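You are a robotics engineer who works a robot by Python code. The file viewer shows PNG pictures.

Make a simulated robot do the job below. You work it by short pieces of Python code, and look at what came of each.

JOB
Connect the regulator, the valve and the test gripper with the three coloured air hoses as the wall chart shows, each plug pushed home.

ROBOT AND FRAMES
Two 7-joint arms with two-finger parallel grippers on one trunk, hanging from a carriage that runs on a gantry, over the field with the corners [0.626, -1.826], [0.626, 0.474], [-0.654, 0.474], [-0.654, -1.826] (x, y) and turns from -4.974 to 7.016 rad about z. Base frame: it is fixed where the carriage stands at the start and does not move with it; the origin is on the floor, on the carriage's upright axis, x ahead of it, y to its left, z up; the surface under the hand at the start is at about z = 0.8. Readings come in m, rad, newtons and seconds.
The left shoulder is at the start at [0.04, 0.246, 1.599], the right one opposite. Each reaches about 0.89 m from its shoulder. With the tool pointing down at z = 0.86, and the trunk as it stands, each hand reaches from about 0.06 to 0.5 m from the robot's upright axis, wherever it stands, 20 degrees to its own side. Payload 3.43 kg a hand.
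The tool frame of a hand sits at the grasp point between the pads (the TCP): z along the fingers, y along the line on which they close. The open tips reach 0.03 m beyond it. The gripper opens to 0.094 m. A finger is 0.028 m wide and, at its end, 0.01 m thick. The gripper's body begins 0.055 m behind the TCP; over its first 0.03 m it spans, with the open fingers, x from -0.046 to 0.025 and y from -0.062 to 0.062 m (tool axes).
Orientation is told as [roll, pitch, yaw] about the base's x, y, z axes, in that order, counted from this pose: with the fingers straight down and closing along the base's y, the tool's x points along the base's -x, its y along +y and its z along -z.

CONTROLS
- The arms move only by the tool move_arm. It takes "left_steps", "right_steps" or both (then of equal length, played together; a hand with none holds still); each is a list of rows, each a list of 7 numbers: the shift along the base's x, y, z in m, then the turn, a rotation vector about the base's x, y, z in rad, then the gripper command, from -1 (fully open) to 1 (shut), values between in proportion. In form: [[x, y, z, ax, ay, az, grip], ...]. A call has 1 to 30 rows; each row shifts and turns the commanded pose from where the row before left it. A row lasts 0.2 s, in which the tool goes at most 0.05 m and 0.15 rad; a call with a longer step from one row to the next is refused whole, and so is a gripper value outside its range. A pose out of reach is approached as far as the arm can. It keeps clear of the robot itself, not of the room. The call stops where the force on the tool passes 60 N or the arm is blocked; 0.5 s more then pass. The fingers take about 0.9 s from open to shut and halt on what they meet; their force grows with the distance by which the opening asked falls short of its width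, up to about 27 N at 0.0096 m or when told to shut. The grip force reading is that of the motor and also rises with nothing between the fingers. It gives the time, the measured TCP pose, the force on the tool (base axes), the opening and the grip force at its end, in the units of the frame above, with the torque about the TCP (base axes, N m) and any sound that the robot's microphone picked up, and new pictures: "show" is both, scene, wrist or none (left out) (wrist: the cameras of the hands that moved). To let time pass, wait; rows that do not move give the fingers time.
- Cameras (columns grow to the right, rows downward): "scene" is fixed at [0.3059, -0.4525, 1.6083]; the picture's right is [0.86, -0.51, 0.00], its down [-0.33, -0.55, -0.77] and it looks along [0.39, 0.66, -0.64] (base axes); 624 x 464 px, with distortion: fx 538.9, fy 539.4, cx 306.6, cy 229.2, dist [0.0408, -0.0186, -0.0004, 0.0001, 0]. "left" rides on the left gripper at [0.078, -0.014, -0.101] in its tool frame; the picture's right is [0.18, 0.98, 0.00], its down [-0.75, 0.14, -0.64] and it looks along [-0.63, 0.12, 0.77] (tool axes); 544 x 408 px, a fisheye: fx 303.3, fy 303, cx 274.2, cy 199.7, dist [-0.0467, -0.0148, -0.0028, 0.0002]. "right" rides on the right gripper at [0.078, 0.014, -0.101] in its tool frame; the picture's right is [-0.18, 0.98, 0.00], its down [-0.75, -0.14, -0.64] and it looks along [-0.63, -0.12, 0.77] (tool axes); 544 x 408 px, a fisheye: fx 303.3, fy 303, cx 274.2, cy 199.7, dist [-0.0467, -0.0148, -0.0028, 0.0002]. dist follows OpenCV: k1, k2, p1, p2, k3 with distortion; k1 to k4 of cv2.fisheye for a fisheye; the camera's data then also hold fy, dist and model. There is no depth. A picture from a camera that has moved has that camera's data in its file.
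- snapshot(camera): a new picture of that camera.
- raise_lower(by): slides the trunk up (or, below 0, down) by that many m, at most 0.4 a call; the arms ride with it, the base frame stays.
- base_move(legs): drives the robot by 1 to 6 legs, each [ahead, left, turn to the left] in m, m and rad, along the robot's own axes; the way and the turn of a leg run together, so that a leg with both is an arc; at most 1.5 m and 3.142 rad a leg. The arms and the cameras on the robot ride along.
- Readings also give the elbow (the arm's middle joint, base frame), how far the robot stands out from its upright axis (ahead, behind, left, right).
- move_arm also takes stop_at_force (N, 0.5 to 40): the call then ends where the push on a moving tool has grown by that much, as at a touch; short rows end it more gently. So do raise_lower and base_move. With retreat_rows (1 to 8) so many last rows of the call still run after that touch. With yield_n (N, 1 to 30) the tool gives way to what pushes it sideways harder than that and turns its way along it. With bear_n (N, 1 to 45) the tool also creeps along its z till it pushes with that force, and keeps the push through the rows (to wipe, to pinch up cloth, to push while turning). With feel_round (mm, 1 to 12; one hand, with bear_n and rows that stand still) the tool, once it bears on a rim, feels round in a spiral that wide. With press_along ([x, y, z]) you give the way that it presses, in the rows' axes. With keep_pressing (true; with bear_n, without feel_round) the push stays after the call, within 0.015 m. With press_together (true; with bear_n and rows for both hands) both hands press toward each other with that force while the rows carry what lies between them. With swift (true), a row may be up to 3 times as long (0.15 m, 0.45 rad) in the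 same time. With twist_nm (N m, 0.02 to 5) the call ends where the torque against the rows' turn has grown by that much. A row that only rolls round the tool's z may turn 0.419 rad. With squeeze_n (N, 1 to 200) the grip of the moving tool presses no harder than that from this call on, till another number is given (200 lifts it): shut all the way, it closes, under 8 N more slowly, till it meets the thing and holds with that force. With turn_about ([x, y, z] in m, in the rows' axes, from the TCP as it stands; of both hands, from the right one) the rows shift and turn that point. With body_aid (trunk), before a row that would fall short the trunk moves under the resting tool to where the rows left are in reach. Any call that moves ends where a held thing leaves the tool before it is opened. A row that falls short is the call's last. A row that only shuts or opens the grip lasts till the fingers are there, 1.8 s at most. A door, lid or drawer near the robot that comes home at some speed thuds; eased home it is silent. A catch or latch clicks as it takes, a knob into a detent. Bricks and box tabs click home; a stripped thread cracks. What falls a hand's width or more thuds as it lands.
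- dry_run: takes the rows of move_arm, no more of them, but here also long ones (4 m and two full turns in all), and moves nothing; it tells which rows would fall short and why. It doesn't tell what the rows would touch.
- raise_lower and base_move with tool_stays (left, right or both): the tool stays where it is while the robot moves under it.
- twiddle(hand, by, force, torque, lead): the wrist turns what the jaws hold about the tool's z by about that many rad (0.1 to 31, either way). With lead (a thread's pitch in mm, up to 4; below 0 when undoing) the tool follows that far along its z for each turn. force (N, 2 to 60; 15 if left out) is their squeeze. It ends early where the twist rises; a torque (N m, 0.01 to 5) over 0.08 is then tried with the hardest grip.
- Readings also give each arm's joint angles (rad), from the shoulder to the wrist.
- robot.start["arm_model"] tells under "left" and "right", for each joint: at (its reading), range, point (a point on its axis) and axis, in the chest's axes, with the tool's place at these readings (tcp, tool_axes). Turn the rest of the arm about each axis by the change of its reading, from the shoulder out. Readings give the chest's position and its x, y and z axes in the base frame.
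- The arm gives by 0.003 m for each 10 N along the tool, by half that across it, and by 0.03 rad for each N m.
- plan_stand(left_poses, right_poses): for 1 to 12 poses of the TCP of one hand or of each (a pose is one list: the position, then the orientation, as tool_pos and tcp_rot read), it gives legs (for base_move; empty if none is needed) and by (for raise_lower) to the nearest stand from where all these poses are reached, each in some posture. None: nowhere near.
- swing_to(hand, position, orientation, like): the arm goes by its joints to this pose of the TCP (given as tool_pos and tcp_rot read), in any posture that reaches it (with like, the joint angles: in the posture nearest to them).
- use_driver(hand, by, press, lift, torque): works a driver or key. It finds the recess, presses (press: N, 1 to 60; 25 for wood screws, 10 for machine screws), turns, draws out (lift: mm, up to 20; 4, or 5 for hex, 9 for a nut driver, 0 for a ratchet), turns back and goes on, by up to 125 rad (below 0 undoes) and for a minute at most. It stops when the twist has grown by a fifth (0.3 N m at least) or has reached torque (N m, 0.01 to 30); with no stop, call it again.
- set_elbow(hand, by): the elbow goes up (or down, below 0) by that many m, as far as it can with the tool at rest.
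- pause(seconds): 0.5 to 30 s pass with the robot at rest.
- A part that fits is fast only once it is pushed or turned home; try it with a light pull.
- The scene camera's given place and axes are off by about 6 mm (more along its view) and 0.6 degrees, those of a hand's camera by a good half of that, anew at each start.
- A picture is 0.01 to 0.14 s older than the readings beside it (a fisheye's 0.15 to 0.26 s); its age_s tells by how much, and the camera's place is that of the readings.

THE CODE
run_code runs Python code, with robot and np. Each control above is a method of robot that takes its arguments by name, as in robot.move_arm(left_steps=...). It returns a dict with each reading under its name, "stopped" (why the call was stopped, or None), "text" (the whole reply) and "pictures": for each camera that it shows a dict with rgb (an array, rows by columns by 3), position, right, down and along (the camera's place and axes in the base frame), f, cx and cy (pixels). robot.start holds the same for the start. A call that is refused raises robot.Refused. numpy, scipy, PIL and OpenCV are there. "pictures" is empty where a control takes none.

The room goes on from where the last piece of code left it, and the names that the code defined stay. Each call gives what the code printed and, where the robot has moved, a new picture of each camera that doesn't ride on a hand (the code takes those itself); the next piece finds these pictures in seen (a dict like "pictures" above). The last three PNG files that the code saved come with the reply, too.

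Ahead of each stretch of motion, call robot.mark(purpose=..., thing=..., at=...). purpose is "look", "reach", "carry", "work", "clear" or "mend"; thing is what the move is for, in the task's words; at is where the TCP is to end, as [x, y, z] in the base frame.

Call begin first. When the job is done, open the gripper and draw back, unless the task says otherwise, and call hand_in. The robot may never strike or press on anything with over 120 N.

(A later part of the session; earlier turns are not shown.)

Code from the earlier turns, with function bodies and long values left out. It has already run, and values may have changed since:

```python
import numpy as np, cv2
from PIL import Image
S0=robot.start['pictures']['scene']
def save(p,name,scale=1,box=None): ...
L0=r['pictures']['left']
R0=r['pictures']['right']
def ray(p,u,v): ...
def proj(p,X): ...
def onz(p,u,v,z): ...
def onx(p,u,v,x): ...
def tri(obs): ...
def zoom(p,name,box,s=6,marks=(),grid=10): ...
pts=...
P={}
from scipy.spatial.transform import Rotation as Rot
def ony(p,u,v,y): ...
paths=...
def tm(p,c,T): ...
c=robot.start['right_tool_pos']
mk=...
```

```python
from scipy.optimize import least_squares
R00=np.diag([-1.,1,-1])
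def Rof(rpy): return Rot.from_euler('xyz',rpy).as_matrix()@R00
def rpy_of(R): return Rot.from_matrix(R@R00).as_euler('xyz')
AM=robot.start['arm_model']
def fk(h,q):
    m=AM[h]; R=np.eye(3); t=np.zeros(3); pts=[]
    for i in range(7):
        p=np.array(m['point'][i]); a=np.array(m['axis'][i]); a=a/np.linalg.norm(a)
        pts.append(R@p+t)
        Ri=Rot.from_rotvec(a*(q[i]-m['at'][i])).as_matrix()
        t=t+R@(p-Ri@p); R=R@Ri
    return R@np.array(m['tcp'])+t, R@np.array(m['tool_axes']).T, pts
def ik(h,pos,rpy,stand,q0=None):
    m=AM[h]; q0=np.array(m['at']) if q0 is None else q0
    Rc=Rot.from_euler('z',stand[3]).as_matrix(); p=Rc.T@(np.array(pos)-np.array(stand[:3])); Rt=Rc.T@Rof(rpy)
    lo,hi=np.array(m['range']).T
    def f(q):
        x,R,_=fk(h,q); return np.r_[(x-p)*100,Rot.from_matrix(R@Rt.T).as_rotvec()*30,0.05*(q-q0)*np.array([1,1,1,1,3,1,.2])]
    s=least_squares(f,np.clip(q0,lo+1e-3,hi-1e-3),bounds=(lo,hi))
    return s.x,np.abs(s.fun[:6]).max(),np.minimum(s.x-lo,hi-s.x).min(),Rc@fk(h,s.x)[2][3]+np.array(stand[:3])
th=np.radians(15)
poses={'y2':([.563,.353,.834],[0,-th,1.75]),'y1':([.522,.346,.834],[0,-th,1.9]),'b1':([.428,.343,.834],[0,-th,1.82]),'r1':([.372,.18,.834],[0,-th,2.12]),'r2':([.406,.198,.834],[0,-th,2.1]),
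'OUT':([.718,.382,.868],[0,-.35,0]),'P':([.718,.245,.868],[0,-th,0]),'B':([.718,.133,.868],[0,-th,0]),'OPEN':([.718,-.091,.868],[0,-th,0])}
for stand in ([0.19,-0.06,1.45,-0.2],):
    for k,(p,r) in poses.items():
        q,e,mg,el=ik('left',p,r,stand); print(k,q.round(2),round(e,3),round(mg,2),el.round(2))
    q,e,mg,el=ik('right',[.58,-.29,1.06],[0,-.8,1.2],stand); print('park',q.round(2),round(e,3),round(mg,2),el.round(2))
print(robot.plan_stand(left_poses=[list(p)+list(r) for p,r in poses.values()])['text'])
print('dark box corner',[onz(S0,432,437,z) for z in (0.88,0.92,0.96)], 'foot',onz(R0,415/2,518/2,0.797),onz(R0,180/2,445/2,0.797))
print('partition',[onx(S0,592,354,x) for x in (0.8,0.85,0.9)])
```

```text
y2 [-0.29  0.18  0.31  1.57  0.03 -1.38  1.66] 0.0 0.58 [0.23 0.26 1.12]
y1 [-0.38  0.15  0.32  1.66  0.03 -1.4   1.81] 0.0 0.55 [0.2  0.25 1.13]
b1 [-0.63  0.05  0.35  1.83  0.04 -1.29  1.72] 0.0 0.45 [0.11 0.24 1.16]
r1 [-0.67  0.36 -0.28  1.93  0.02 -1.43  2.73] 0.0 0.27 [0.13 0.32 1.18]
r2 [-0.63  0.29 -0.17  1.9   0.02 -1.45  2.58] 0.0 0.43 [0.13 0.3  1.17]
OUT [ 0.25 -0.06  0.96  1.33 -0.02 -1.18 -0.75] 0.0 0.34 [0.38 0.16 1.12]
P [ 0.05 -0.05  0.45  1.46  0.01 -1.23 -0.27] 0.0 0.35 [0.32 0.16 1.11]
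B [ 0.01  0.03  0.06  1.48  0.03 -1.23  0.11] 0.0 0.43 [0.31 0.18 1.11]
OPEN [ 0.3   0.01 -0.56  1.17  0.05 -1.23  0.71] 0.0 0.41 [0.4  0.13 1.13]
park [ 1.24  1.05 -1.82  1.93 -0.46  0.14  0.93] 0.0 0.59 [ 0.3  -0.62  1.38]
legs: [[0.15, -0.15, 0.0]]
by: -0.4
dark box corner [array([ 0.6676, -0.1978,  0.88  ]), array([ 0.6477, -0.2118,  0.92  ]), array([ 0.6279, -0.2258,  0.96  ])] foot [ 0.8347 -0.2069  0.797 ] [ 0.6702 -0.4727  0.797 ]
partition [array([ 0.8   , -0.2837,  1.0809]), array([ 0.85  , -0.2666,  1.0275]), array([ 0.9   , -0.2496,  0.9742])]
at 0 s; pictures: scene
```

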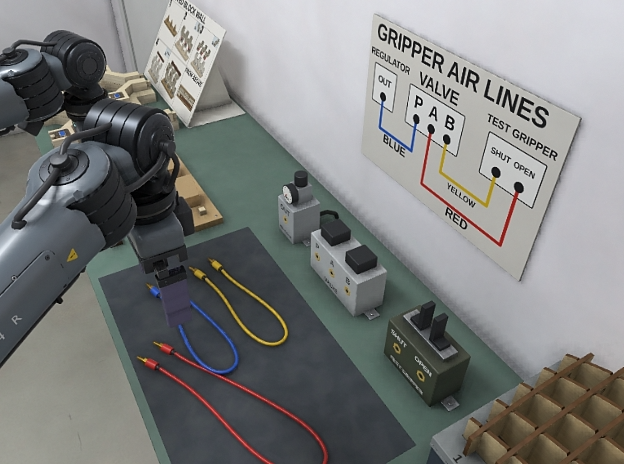

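```python
LOG=[]
def snap(h='left',tag=''):
    r=robot.snapshot(camera=h); p=r['pictures'][h]; p['tag']=tag
    p['tcp']=np.array(ST[h+'_tool_pos']) if h!='scene' else None
    p['rpy']=np.array(ST[h+'_tcp_rot']) if h!='scene' else None
    LOG.append(p); return p
def brief(r,h='left'):
    global ST; ST=r
    print('t',r['t'],'stop',r['stopped'],'pos',r[h+'_tool_pos'],'rot',r[h+'_tcp_rot'],'F',r[h+'_force'],'T',r[h+'_torque'],'w',r[h+'_width'],'g',r[h+'_grasp_force'])
    for l in r['text'].split('\n'):
        if not l.startswith(('left_','right_','t:','trunk travel','robot x','stands out','chest ')): print('   |',l)
for p,h in ((L0,'left'),(R0,'right')):
    p['tcp']=np.array(robot.start[h+'_tool_pos']); p['rpy']=np.array(robot.start[h+'_tcp_rot'])
robot.mark(purpose='reach',thing='yellow hose',at=[0.563,0.353,0.834])
r=robot.base_move(legs=[[0.195,-0.041,-0.2]]); brief(r); print(r['text'])
L1=snap('left','L1'); R1=snap('right','R1')
save(L1,'l.png',2); save(R1,'r.png',2)
```

```text
t 1.8 stop None pos [0.6576, 0.237, 1.096] rot [0.001, 0.001, -0.205] F [0.8, -0.3, 0.2] T [0.0, 0.0, -0.01] w 0.0941 g 0.1
t: 1.8
left_tool_pos: [0.6576, 0.237, 1.096]
left_tcp_rot: [0.001, 0.001, -0.205]
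left_force: [0.8, -0.3, 0.2]
left_torque: [0.0, 0.0, -0.01]
left_width: 0.0941
left_grasp_force: 0.1
left_joint angles: [-0.021, -0.005, 0.368, 1.751, 0.017, -1.73, -0.384]
left_elbow: [0.3004, 0.1772, 1.2605]
right_tool_pos: [0.5782, -0.1003, 1.1439]
right_tcp_rot: [0.0, 0.0, -0.204]
right_force: [-0.9, 0.2, 0.0]
right_torque: [-0.01, -0.02, -0.03]
right_width: 0.0939
right_grasp_force: 0.0
right_joint angles: [0.148, -0.12, -0.677, 1.639, 0.0, -1.829, 0.686]
right_elbow: [0.2615, -0.2641, 1.2726]
trunk travel left (down, up): [-0.752, 0.029]
robot x, y, heading: [0.1864, -0.0601, -0.202]
stands out: [0.449, 0.094, 0.449, 0.31]
chest position: [0.1882, -0.0604, 1.6002]
chest axes: [[0.9791, -0.2033, 0.0001], [0.2033, 0.9791, -0.0001], [-0.0001, 0.0001, 1.0]]
at 2 s; pictures: scene, l.png, r.png
```

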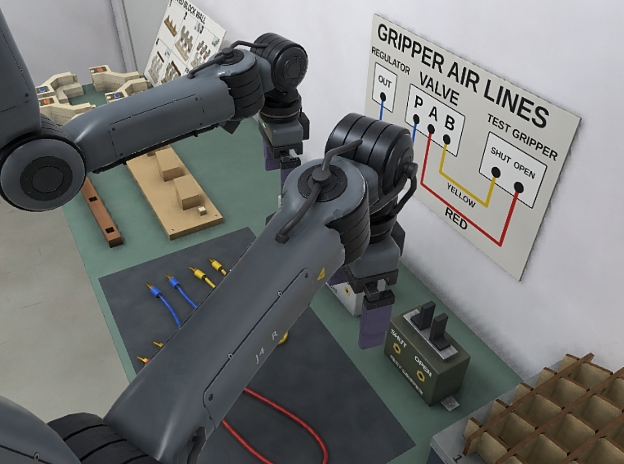

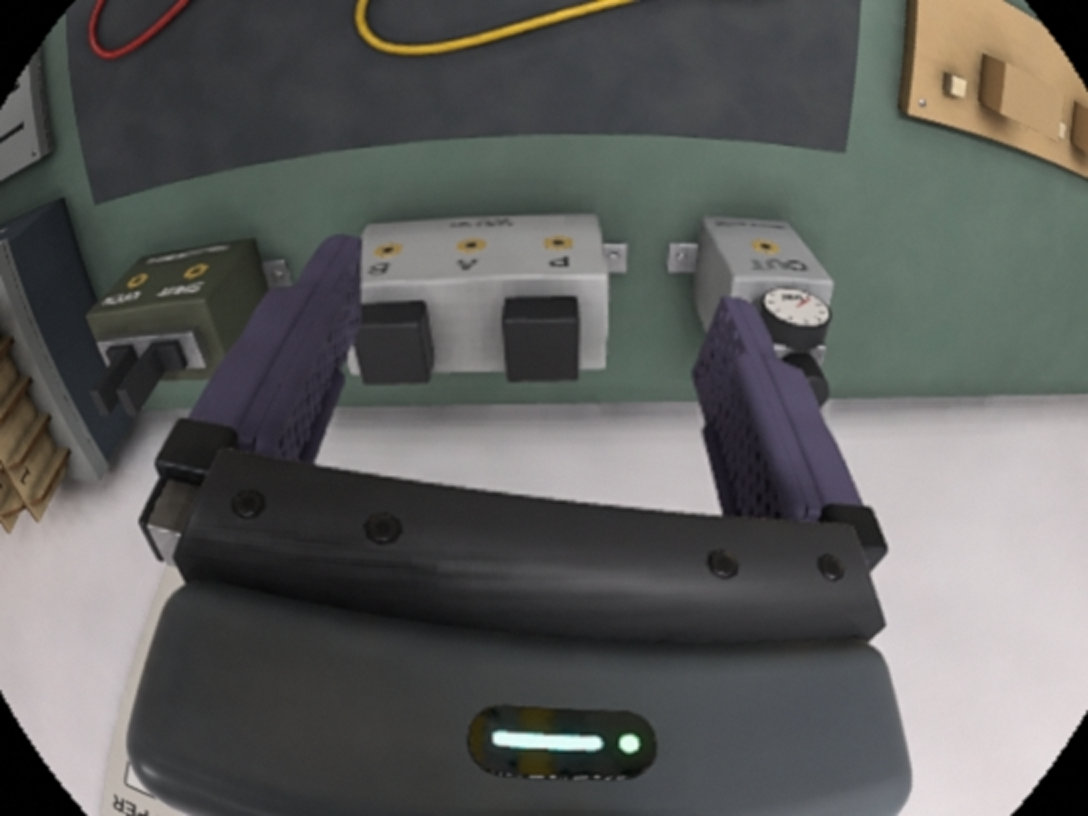

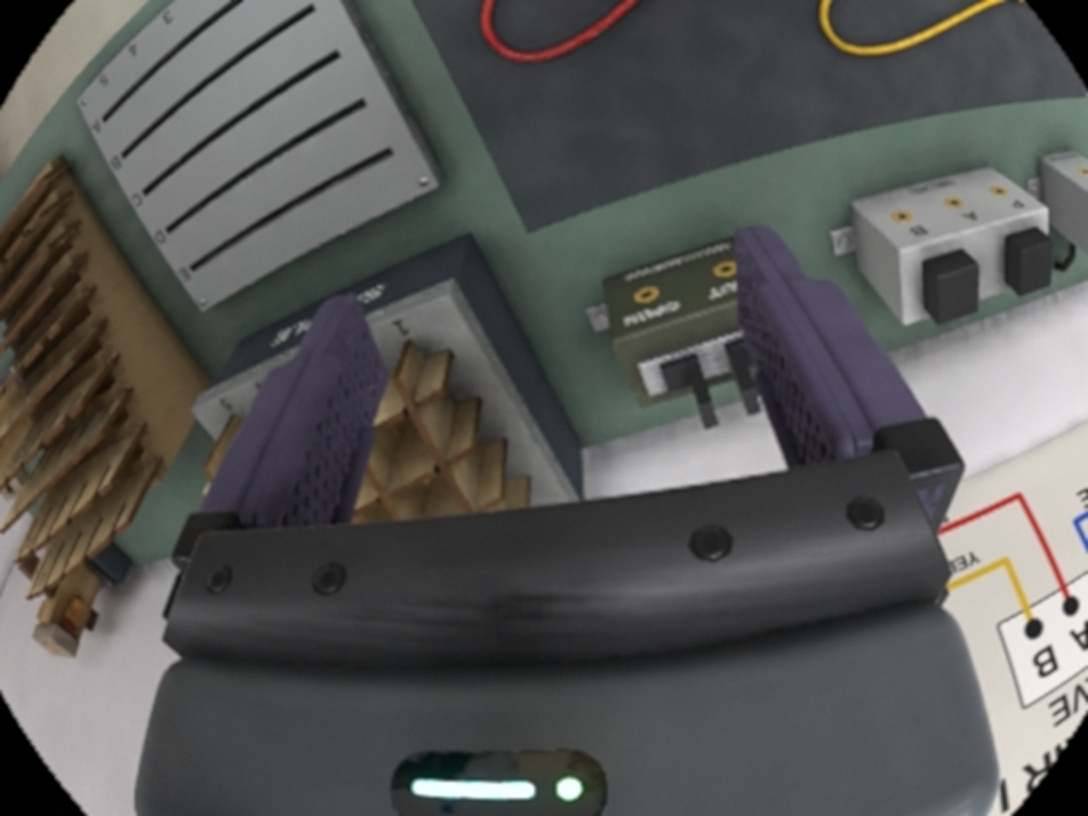

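```python
S1=seen['scene']
r=robot.raise_lower(by=-0.15); brief(r); brief(r,'right')
L2=snap('left','L2'); R2=snap('right','R2')
save(L2,'l.png',2); save(R2,'r.png',2)
```

```text
t 4.2 stop None pos [0.6584, 0.2371, 0.9467] rot [0.001, 0.001, -0.205] F [0.7, -0.2, -0.3] T [-0.01, 0.02, 0.03] w 0.0941 g 0.1
t 4.2 stop None pos [0.58, -0.1009, 0.9947] rot [0.0, 0.0, -0.206] F [1.2, 0.0, 0.2] T [-0.01, -0.01, -0.04] w 0.0939 g 0.0
at 4 s; pictures: scene, l.png, r.png
```

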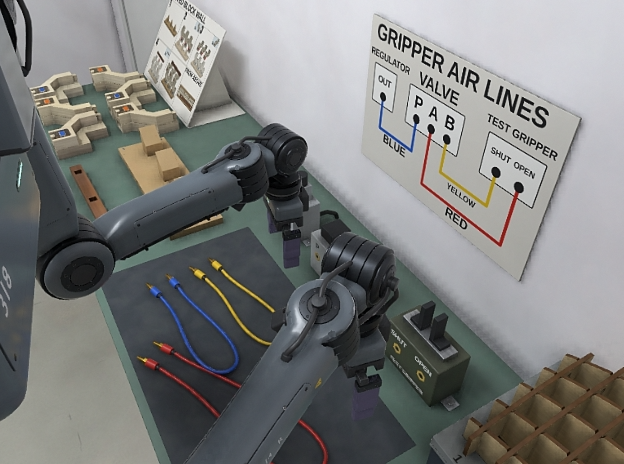

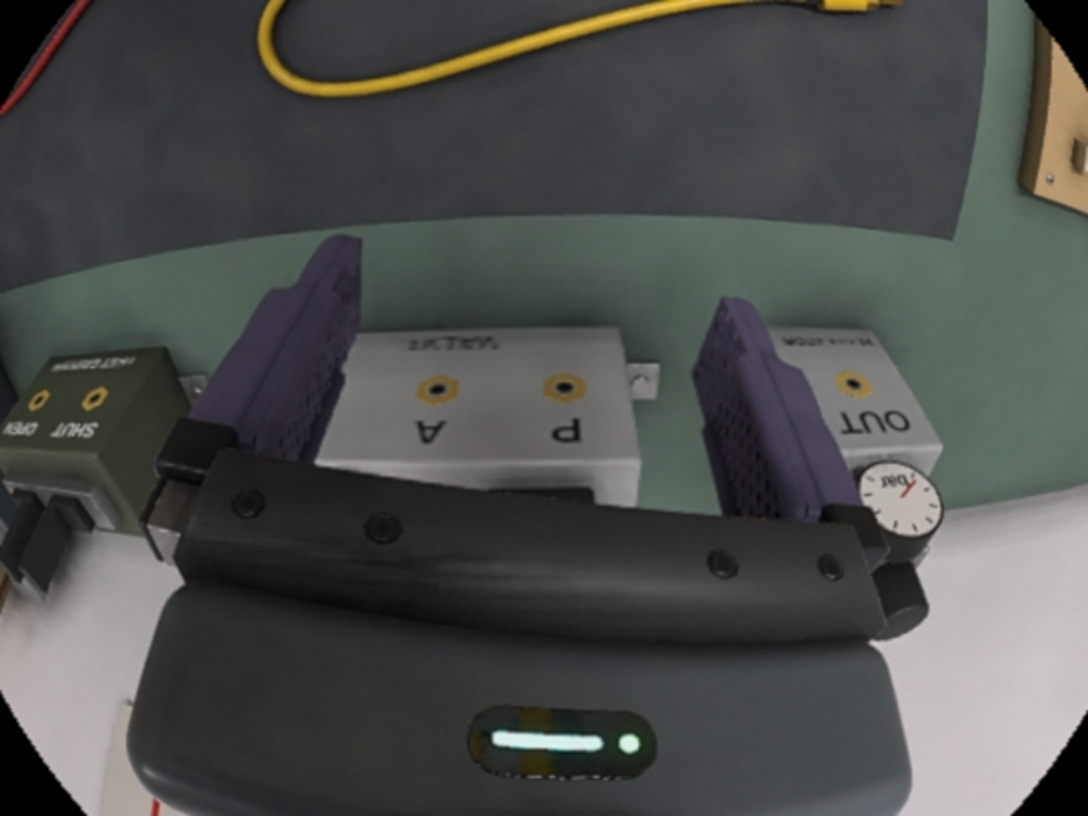

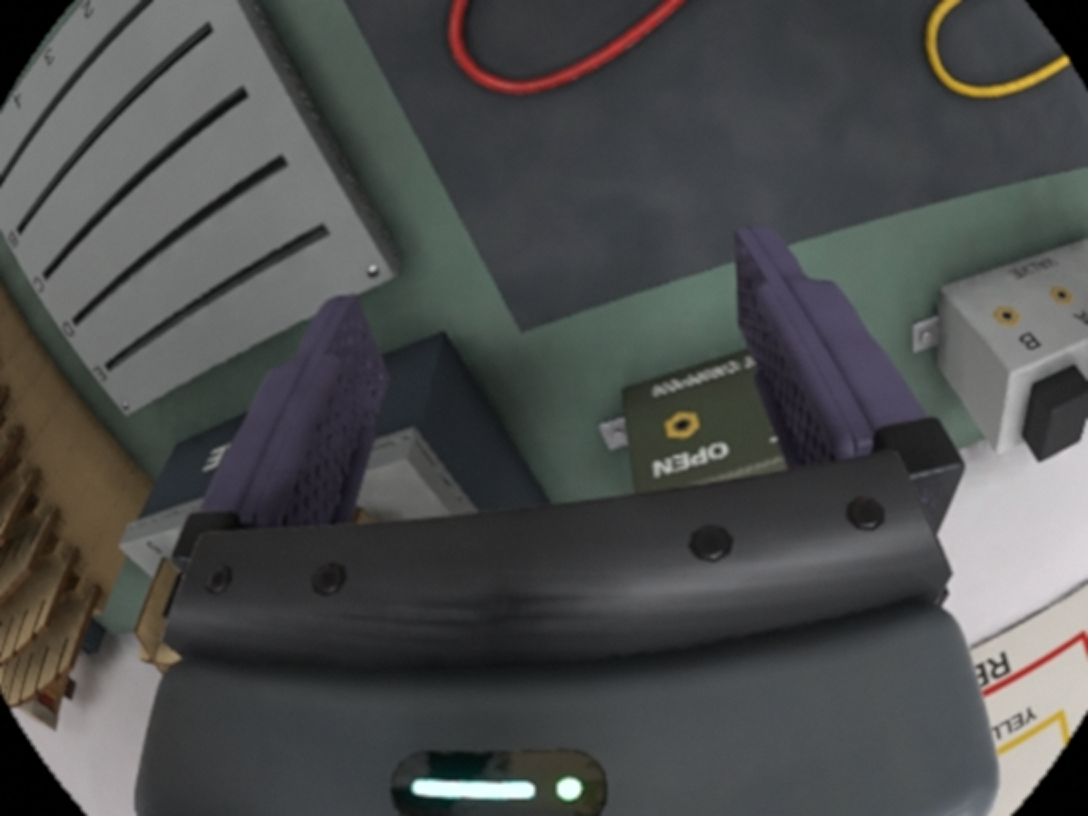

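```python
S2=seen['scene']
def ring(p,X,rad=0.0095,it=3,uv=None):
    # centroid of brass ring (filled) around predicted point X
    im=p['rgb'].astype(float); X=np.array(X)
    c=proj(p,X) if uv is None else np.array(uv,float)
    J=np.stack([proj(p,X+[0,rad,0])-proj(p,X-[0,rad,0]),proj(p,X+[0,0,rad])-proj(p,X-[0,0,rad])],1)/2
    Ji=np.linalg.inv(J)
    yel=cv2.GaussianBlur((im[...,0]-im[...,2]),(0,0),0.5)
    vv,uu=np.mgrid[:im.shape[0],:im.shape[1]]
    for k in range(it+3):
        d=np.stack([uu-c[0],vv-c[1]],-1)@Ji.T; rr=np.hypot(d[...,0],d[...,1])
        bg=np.median(yel[(rr>1.5)&(rr<2.0)]); m=rr<(2.0 if k<2 else 1.45)
        w=np.clip(yel-bg,0,None)*m; w=np.clip(w-0.25*w.max(),0,0.4*w.max())
        c=np.array([(w*uu).sum(),(w*vv).sum()])/w.sum()
    return c
port0={'OUT':[.747,.382,.843],'P':[.747,.245,.843],'A':[.747,.189,.843],'B':[.747,.133,.843],'SHUT':[.746,-.026,.843],'OPEN':[.746,-.091,.843]}
PICS={'S0':S0,'L0':L0,'R0':R0,'L1':L1,'R1':R1,'L2':L2,'R2':R2}
vis={'S0':list(port0),'L0':['SHUT','OPEN'],'R0':['SHUT','OPEN','A','B'],'L1':list(port0),'R1':['OPEN','A','B','P'],'L2':['OPEN','SHUT','A','P','OUT'],'R2':['OPEN','A','B']}
OBS=[]
tiles=[]
def tile(p,c,w=14,s=6,extra=()):
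    M=np.array([[s,0,-(c[0]-w)*s],[0,s,-(c[1]-w)*s]],float)
    t=cv2.warpAffine(p['rgb'],M,(2*w*s,2*w*s),flags=cv2.INTER_CUBIC)
    cv2.drawMarker(t,(w*s,w*s),(0,255,0),cv2.MARKER_CROSS,7,1)
    for e in extra: cv2.drawMarker(t,(int(round((e[0]-c[0]+w)*s)),int(round((e[1]-c[1]+w)*s))),(255,0,0),cv2.MARKER_CROSS,7,1)
    return t
def sheet(tiles,name,n=8):
    while len(tiles)%n: tiles=tiles+[np.zeros_like(tiles[0])]
    Image.fromarray(np.vstack([np.hstack(tiles[i:i+n]) for i in range(0,len(tiles),n)])).save(name)
for pn,names in vis.items():
    for n in names:
        c=ring(PICS[pn],port0[n]); OBS.append((pn,n,c)); t=tile(PICS[pn],c); cv2.putText(t,pn+' '+n,(2,12),0,.45,(255,255,255),1); tiles.append(t)
sheet(tiles,'a.png')
for n in port0:
    for cams in ('L','R','LRS'):
        o=[(PICS[pn],*c) for pn,nn,c in OBS if nn==n and pn[0] in cams]
        if len(o)>1: print(n,cams,*tri(o))
```

```text
OUT L [0.7385 0.3779 0.8486] [0.0003, 0.0003]
OUT LRS [0.7431 0.38   0.8455] [0.0044, 0.0027, 0.002]
P L [0.74   0.2425 0.8463] [0.001, 0.001]
P LRS [0.7419 0.2427 0.8467] [0.0039, 0.0023, 0.0034, 0.002]
A L [0.7417 0.1869 0.8437] [0.0012, 0.0012]
A R [0.7405 0.1882 0.8505] [0.0013, 0.0006, 0.0016]
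A LRS [0.7414 0.1877 0.8481] [0.0046, 0.0027, 0.0024, 0.0015, 0.0025, 0.0022]
B R [0.7403 0.132  0.8509] [0.0013, 0.0006, 0.0017]
B LRS [0.7416 0.1315 0.8485] [0.0043, 0.0024, 0.0023, 0.0012, 0.0023]
SHUT L [ 0.7434 -0.0263  0.8418] [0.0007, 0.0015, 0.0012]
SHUT LRS [ 0.744 -0.026  0.843] [0.0013, 0.0007, 0.0045, 0.0021, 0.002]
OPEN L [ 0.7437 -0.0904  0.8417] [0.0009, 0.0016, 0.0013]
OPEN R [ 0.741  -0.089   0.8505] [0.0013, 0.0006, 0.0017]
OPEN LRS [ 0.7444 -0.0901  0.8431] [0.0027, 0.0009, 0.0045, 0.0023, 0.0013, 0.0024, 0.0016]
at 4 s; pictures: a.png
```

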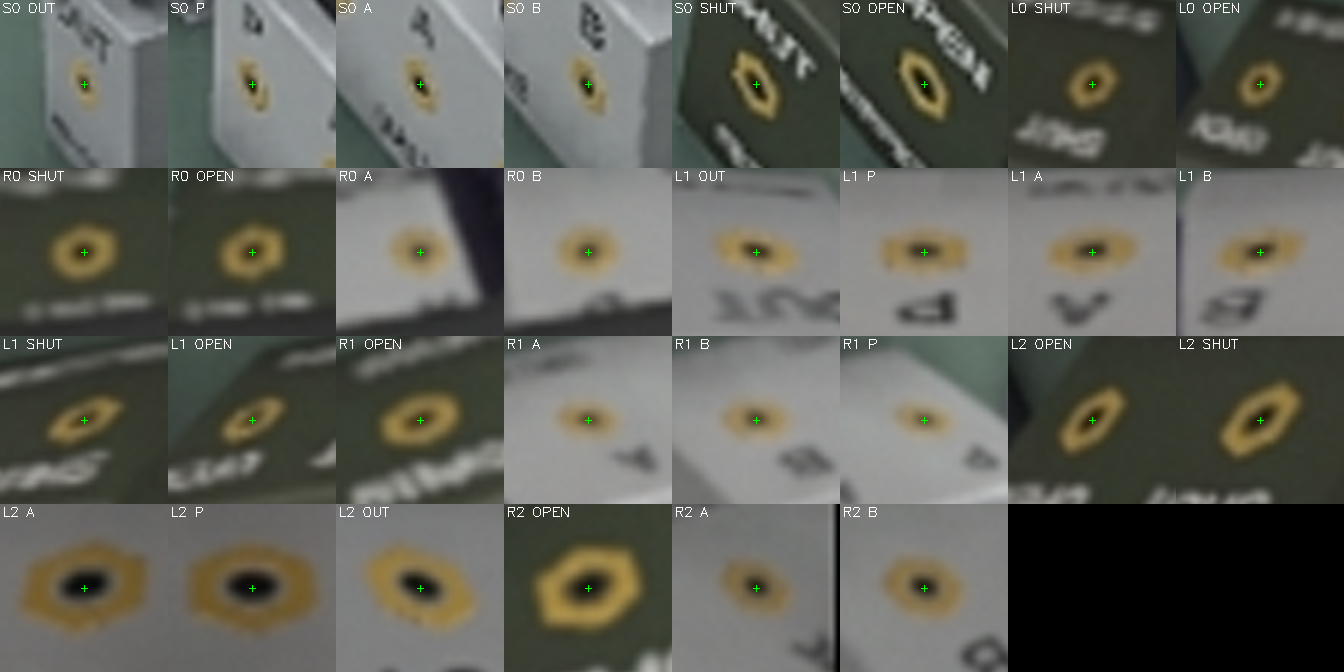

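```python
from scipy.interpolate import PchipInterpolator, CubicSpline
from scipy.spatial.transform import Slerp
def gw(w): return float(np.clip(1-2*w/0.094,-1,1))
def cur(h='left'): return np.array(ST[h+'_tool_pos'],float),np.array(ST[h+'_tcp_rot'],float)
def path(way,h='left',vmax=0.04,wmax=0.135,n=None,start=None,ease=True,g0=None):
    # way: list of (pos,rpy,grip); smooth curve from the present pose through them
    p0,r0=cur(h) if start is None else start
    if g0 is None: g0=way[0][2]
    K=np.array([np.r_[p0,r0,g0]]+[np.r_[p,r,g] for p,r,g in way],float)
    seg=np.maximum(np.linalg.norm(np.diff(K[:,:3],axis=0),axis=1)/vmax,np.linalg.norm(np.diff(K[:,3:6],axis=0),axis=1)/wmax)+1e-6
    s=np.r_[0,np.cumsum(seg)]; f=PchipInterpolator(s,K)
    ss=np.linspace(0,s[-1],600); Q=f(ss)
    cost=np.r_[0,np.cumsum(np.maximum(np.linalg.norm(np.diff(Q[:,:3],axis=0),axis=1)/vmax,np.linalg.norm(np.diff(Q[:,3:6],axis=0),axis=1)/wmax)+1e-9)]
    N=n or max(1,int(np.ceil(cost[-1]+(1.6 if ease else 0))))
    w=np.ones(N)
    if ease and N>=4: w[0]=.55; w[-1]=.3; w[-2]=.7
    elif ease and N>=2: w[-1]=.55
    u=np.interp(np.r_[0,np.cumsum(w)]/w.sum()*cost[-1],cost,ss); Q=f(u); rows=[]
    for a,b in zip(Q[:-1],Q[1:]):
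        rv=Rot.from_matrix(Rof(b[3:6])@Rof(a[3:6]).T).as_rotvec()
        rows.append([*(b[:3]-a[:3]).tolist(),*rv.tolist(),float(np.clip(b[6],-1,1))])
    return rows
def grasp_pose(c,yaw,th,zmat,front=0.0125,clear=0.0007):
    a=np.array([np.cos(yaw),np.sin(yaw),0]); z=np.array([0,0,1.])
    fc=np.array([c[0],c[1],zmat+clear+0.028*np.sin(th)])+a*front
    return fc-0.014*(np.cos(th)*a+np.sin(th)*z)-0.03*(np.sin(th)*a-np.cos(th)*z), np.array([0,-th,yaw])
gp,gr=grasp_pose([0.561,0.361],1.779,th,0.803); print(gp,gr)
zt=Rof(gr)[:,2]
lrows=path([(gp-0.075*zt,gr,gw(0.034))],g0=-1)
rrows=path([([0.54,-0.33,1.06],[0,-0.6,0.9],-1)],h='right',n=len(lrows))
print(len(lrows))
print(robot.dry_run(left_steps=lrows,right_steps=rrows)['text'])
q,e,mg,el=ik('right',[0.54,-0.33,1.06],[0,-0.6,0.9],[0.188,-0.06,1.45,-0.205]); print(q,mg,el)
```

```text
[0.5628 0.3524 0.8363] [ 0.     -0.2618  1.779 ]
17
every row is in reach
[ 1.1154  1.1842 -1.6502  2.1238 -0.6206 -0.2057  1.155 ] 0.3894386482294947 [ 0.2522 -0.6333  1.3789]
at 4 s; pictures: scene
```

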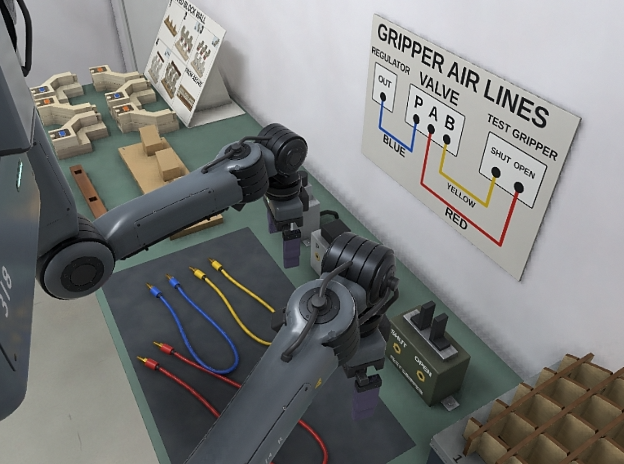

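```python
rrows=path([([0.54,-0.32,1.05],[0,-0.55,0.8],-1)],h='right',n=len(lrows))
robot.mark(purpose='reach',thing='yellow hose plug',at=gp.tolist())
r=robot.move_arm(left_steps=lrows,right_steps=rrows); brief(r); brief(r,'right'); print(r['left_joint angles'],r['right_elbow'])
L3=snap('left','L3'); R3=snap('right','R3')
save(L3,'l.png',2); save(R3,'r.png',2)
```

```text
t 10.4 stop None pos [0.5669, 0.3329, 0.9083] rot [-0.004, -0.266, 1.784] F [-0.4, -0.2, 0.0] T [0.01, -0.01, -0.01] w 0.0381 g 0.0
   | left joints allow a turn about the tool's z of: [5.76, -2.269]
   | right joints allow a turn about the tool's z of: [0.873, 0.0]
t 10.4 stop None pos [0.539, -0.3196, 1.0496] rot [0.001, -0.547, 0.802] F [0.2, -0.1, 0.2] T [0.03, -0.01, 0.02] w 0.0939 g 0.1
   | left joints allow a turn about the tool's z of: [5.76, -2.269]
   | right joints allow a turn about the tool's z of: [0.873, 0.0]
[-0.267, 0.281, 0.068, 1.756, 0.963, -1.625, 1.016] [0.1925, -0.2425, 1.1138]
at 10 s; pictures: scene, l.png, r.png
```

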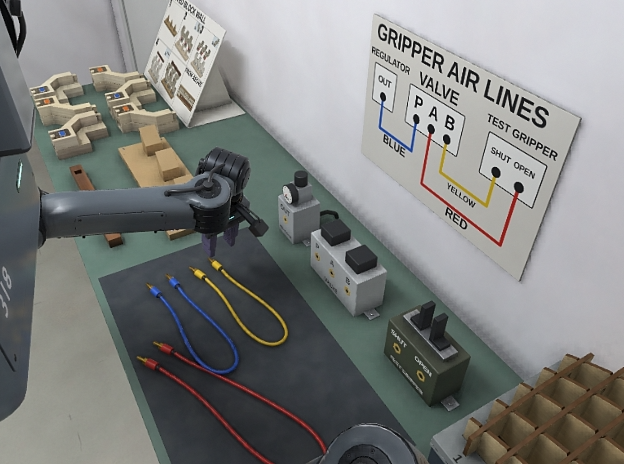

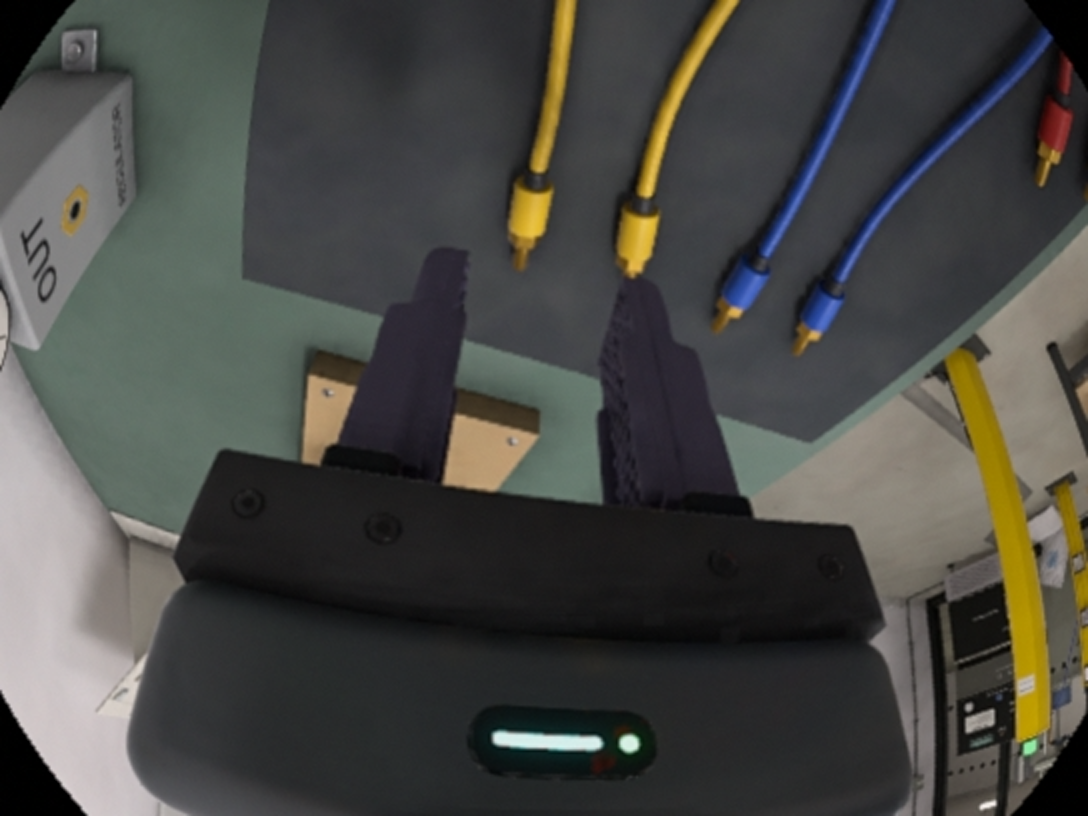

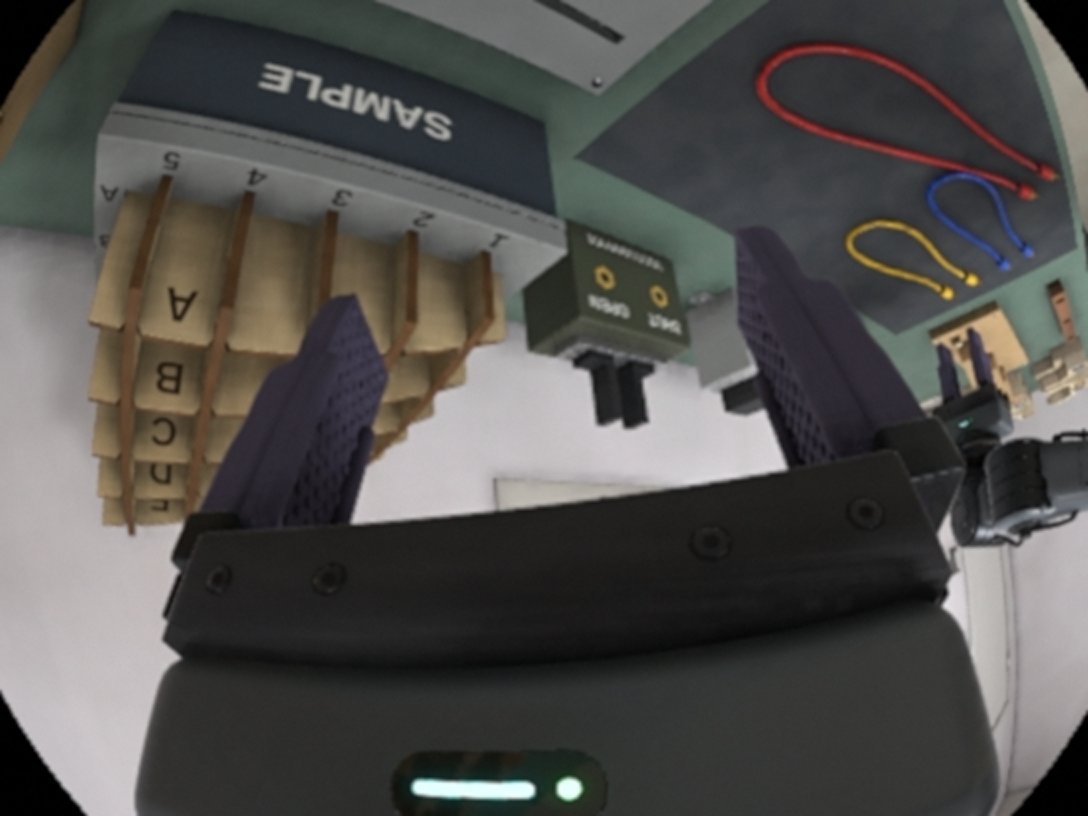

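```python
S3=seen['scene']
PICS.update({'L3':L3,'R3':R3})
for pn,names in {'L3':['OUT'],'R3':['SHUT','OPEN']}.items():
    for n in names: OBS.append((pn,n,ring(PICS[pn],np.array(port0[n])+[-.003,0,.002])))
guess={
'matFL':{'S0':(249,227),'L0':(285,211.5),'R0':(489,170),'L1':(423,76),'L2':(477,119.5),'L3':(121,139),'R3':(448,166)},
'matNL':{'S0':(98,277.5),'L0':(335,20),'R0':(500,18),'L3':(405,221)},
'matFR':{'S0':(416,445),'L0':(17,172),'R0':(202.5,211),'L1':(47.5,101.5),'R1':(264,116),'R2':(261,166),'R3':(288,78.5)},
'bs1':{'S0':(216,215.5),'L0':(321,200),'R0':(511,152),'L1':(461,51.5),'L2':(524.5,89),'L3':(164,196)},
'bs2':{'L0':(339.5,146.5),'R0':(520.5,107.5),'L3':(256.5,220.5)},
'regtab':{'S0':(308,242),'L0':(214,237.5),'L1':(341,128),'L3':(39,24.5)},
'vtabL':{'L0':(188,234),'L1':(307,128),'L2':(321,190)},
'gtabR':{'S0':(449,403),'R1':(299,158.5),'R2':(307,216.5)},
'pl':{'R1':(211.5,91),'R2':(186.5,135),'R3':(298.5,41)},
}
tiles=[]
for n,g in guess.items():
    for pn,uv in g.items():
        t=tile(PICS[pn],uv,w=10,s=8); cv2.putText(t,pn+' '+n,(2,12),0,.45,(255,255,255),1); tiles.append(t)
sheet(tiles,'a.png')
zoom(L3,'b.png',(240,70,440,190),7)
```

```text
at 10 s; pictures: a.png, b.png
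```

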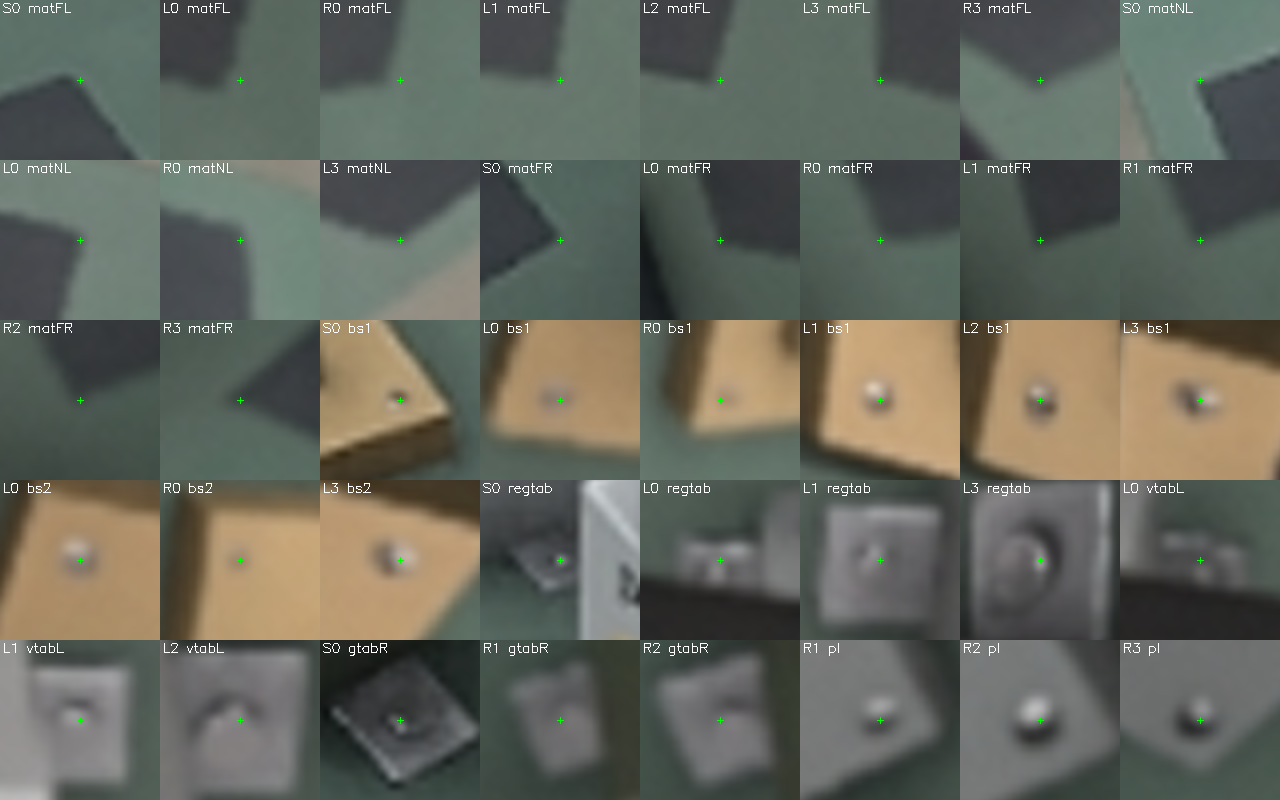

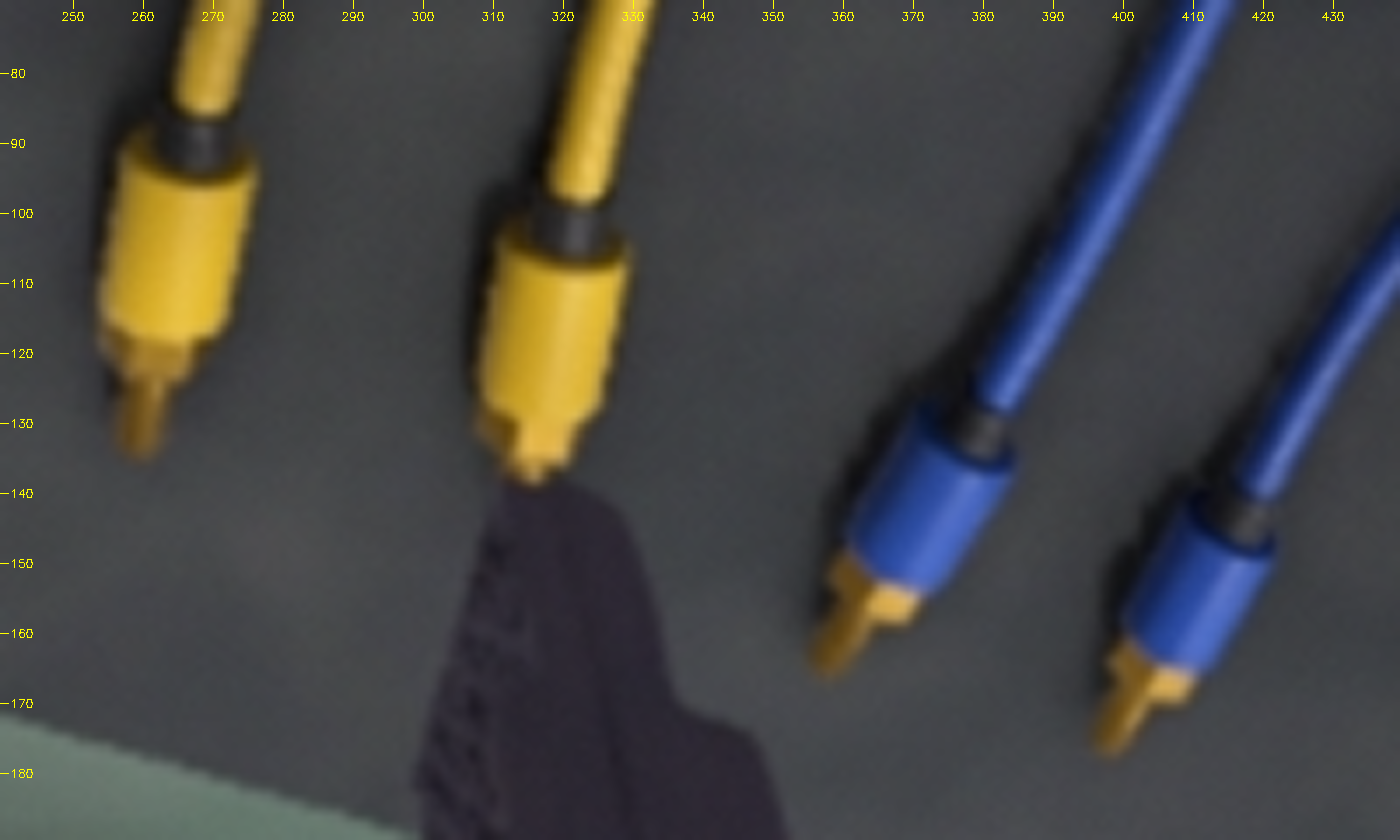

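```python
corr={'matFL':{'S0':(-1.1,-.9),'L0':(-1.1,1),'R0':(-1.5,.6),'L1':(-.6,0),'L2':(-.6,.4),'L3':(-.4,-.1),'R3':(.2,.9)},
'matNL':{'S0':(-.5,.5),'L0':(.7,-.9),'R0':(.7,-1.4),'L3':(.2,0)},
'matFR':{'S0':(0,0),'L0':(-.1,.4),'R0':(-.4,0),'L1':(0,.5),'R1':(-.7,0),'R2':(-.4,0),'R3':(-1.4,0)},
'bs1':{'S0':(-.2,0),'L0':(-.4,-.1),'R0':(.5,-.2),'L1':(-.3,-.4),'L2':(0,.1),'L3':(-.5,-.1)},
'bs2':{'L0':(-.1,-.4),'R0':(0,0),'L3':(-.6,-.4)},
'pl':{'R1':(-.1,-.4),'R2':(-.6,0),'R3':(-.4,-.1)}}
for n,g in corr.items():
    for pn,d in g.items(): OBS.append((pn,n,np.array(guess[n][pn])+d))
inv={id(v):k for k,v in PICS.items()}
for k,o in pts.items():
    if k.endswith('_body'):
        for p,u,v in o: OBS.append((inv[id(p)],k,np.array([u,v])))
OBS+= [('L3','y2_body',np.array([265,102.5])),('L3','y1_body',np.array([318.8,114.2])),('L3','b2_body',np.array([371.6,141])),('L3','b1_body',np.array([411,153.6]))]
CAL={'L':np.zeros(6),'R':np.zeros(6),'S':np.zeros(6)}
def adj(p,c,e=None):
    A=np.stack([p['right'],p['down'],p['along']],1).astype(float)
    U,_,Vt=np.linalg.svd(A); A=U@Vt
    pos=np.array(p['position'])+A@c[:3]; A=A@Rot.from_rotvec(c[3:]).as_matrix()
    if e is not None:
        Re=Rot.from_rotvec(e[3:]).as_matrix(); pos=p['tcp']+e[:3]+Re@(pos-p['tcp']); A=Re@A
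    q=dict(p); q.update(position=pos,right=A[:,0],down=A[:,1],along=A[:,2]); return q
def BA(verbose=True,sp=0.0004,sr=0.0007,extra=None):
    global CAL,PT,PE
    names=sorted({n for _,n,_ in OBS if sum(1 for o in OBS if o[1]==n)>1}); pn=sorted({a for a,_,_ in OBS if a[0]!='S'})
    ob=[o for o in OBS if o[1] in names]
    X0=np.array([tri([(adj(PICS[a],CAL[a[0]]),*c) for a,m,c in ob if m==n])[0] for n in names])
    grp={a:([names.index(m) for b,m,c in ob if b==a],np.array([c for b,m,c in ob if b==a])) for a in {o[0] for o in ob}}
    def unpack(x):
        return {k:x[6*i:6*i+6] for i,k in enumerate('LRS')},{a:x[18+6*i:24+6*i] for i,a in enumerate(pn)},x[18+6*len(pn):].reshape(-1,3)
    def f(x):
        C,E,X=unpack(x); r=[]
        for a,(ix,uv) in grp.items():
            r.append(((np.atleast_2d(proj(adj(PICS[a],C[a[0]],E.get(a)),X[ix]))-uv)/0.35).ravel())
        for k in 'LR': r.append(C[k]/np.array([.0022]*3+[.004]*3))
        r.append(C['S']/np.array([.004,.004,.007]+[.007]*3))
        for a in pn: r.append(E[a]/np.array([sp]*3+[sr]*3))
        if extra: r.append(extra(C,dict(zip(names,X))))
        return np.concatenate(r)
    s=least_squares(f,np.r_[CAL['L'],CAL['R'],CAL['S'],np.zeros(6*len(pn)),X0.ravel()],loss='soft_l1',f_scale=2,x_scale=0.001)
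    CAL,PE,X=unpack(s.x); PT=dict(zip(names,X))
    cov=np.linalg.inv(s.jac.T@s.jac); sd=np.sqrt(np.diag(cov)); sC,_,sX=unpack(sd)
    if verbose:
        print('cost',s.cost,'n',len(s.fun),len(s.x))
        for k in CAL: print(k,CAL[k]*1000,'sd',(sC[k]*1000).round(1))
        for n,x,e in zip(names,X,sX): print(n,x,(e*1000).round(1))
        for a,(ix,uv) in grp.items():
            d=np.atleast_2d(proj(adj(PICS[a],CAL[a[0]],PE.get(a)),X[ix]))-uv
            print(a,'rms',np.sqrt((d**2).mean()).round(2),(PE[a]*1000).round(1) if a in PE else '',[(names[i],e.round(1)) for i,e in zip(ix,d) if np.abs(e).max()>0.9])
BA()
def cam(p):
    k='S' if p['model']!='fisheye' else p['h']
    return adj(p,CAL[k])
for k,p in PICS.items(): p['h']=k[0]
```

```text
cost 48.726265672917464 n 234 120
L [ 3.3697  0.5555 -7.6614 -6.0773 -1.2483  2.3635] sd [0.7 1.2 1.1 2.  1.6 1.4]
R [ 0.736   0.2889  1.4229  5.1701 -0.1667  1.0148] sd [0.9 1.4 1.2 1.9 1.6 1.6]
S [  0.6164   2.0793   3.0627   3.6469  -7.2026 -14.8724] sd [2.6 2.4 2.1 2.2 2.3 1.9]
A [0.7405 0.1893 0.8485] [0.6 0.6 1.5]
B [0.7404 0.1331 0.8485] [0.7 0.6 1.5]
OPEN [ 0.7402 -0.0881  0.8484] [0.6 0.8 1.4]
OUT [0.7393 0.3837 0.8508] [1.  0.9 1.8]
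P [0.7405 0.2455 0.8487] [0.8 0.6 1.6]
SHUT [ 0.7402 -0.0239  0.8485] [0.6 0.8 1.5]
b1_body [0.4258 0.3544 0.8083] [0.6 0.5 1.6]
b2_body [0.4675 0.3608 0.8073] [0.6 0.6 1.6]
bs1 [0.6234 0.5113 0.8179] [0.6 0.9 1.7]
bs2 [0.517  0.5112 0.8178] [0.6 0.8 1.7]
matFL [0.6803 0.4604 0.7991] [0.6 0.9 1.7]
matFR [ 0.68   -0.1608  0.7981] [0.7 0.8 1.5]
matNL [0.3354 0.4597 0.7989] [0.7 0.8 1.8]
pl [ 0.6007 -0.2098  0.8204] [0.7 0.9 1.4]
r1_body [0.3657 0.1879 0.807 ] [0.6 0.6 1.6]
r2_body [0.3997 0.206  0.8075] [0.6 0.6 1.6]
y1_body [0.5215 0.3567 0.8075] [0.5 0.5 1.6]
y2_body [0.563  0.3639 0.8075] [0.5 0.6 1.6]
L0 rms 0.2 [-0.3  0.2 -0.4  0.6  0.4  0. ] []
S0 rms 0.19  []
L3 rms 0.23 [ 0.  -0.   0.3  0.1  0.2 -0.6] []
R3 rms 0.25 [-0.  -0.1 -0.1  0.1  0.  -0.4] []
L1 rms 0.18 [ 0.3  0.6  0.2  0.4 -0.2  0.1] []
R0 rms 0.27 [ 0.1  0.1 -0.2 -0.   0.2  0.4] []
R2 rms 0.18 [ 0.4 -0.3  0.5 -0.1 -0.3 -0. ] []
L2 rms 0.17 [-0.2 -1.   0.  -1.2 -0.   0.3] []
R1 rms 0.13 [-0.3  0.3 -0.3  0.2  0.4  0. ] []
at 10 s; pictures: none, as the robot has not moved
```

```python
def tool2w(p,T): return p['tcp']+np.atleast_2d(T)@Rof(p['rpy']).T
def over(p,name,box,s,lines,cols=None):
    x0,y0,x1,y1=box
    im=np.clip((p['rgb'][y0:y1,x0:x1]/255.)**0.6*255,0,255).astype(np.uint8)
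    c=cv2.resize(im,None,fx=s,fy=s,interpolation=cv2.INTER_CUBIC).copy()
    for i,l in enumerate(lines):
        q=((np.atleast_2d(l)-[x0,y0]+.5)*s-.5)
        col=(0,255,0) if cols is None else cols[i]
        if len(q)==1: cv2.drawMarker(c,tuple(int(round(a)) for a in q[0]),col,cv2.MARKER_CROSS,9,1)
        else: cv2.polylines(c,[np.round(q*16).astype(np.int32)],False,col,1,cv2.LINE_AA,4)
    if name: Image.fromarray(c).save(name)
    return c
def fing(p,w,c):
    out=[]
    for sg in (-1,1):
        for y in (sg*w/2,):
            T=np.array([[.014,y,z] for z in np.linspace(-.03,.03,8)]+[[-.014,y,z] for z in np.linspace(.03,-.03,8)])
            out.append(proj(c,tool2w(p,T)))
        out.append(proj(c,tool2w(p,[[.014,sg*w/2,.03],[.014,sg*(w/2+.01),.03],[.014,sg*(w/2+.01),.015]])))
    return out
over(L3,'a.png',(170,100,380,260),6,fing(L3,.0381,cam(L3))+fing(L3,.0381,L3),[(0,255,0)]*4+[(255,0,0)]*4)
over(L2,'b.png',(100,100,430,270),4,fing(L2,.0941,cam(L2))+fing(L2,.0941,L2),[(0,255,0)]*4+[(255,0,0)]*4);
```

```text
at 10 s; pictures: a.png, b.png
```

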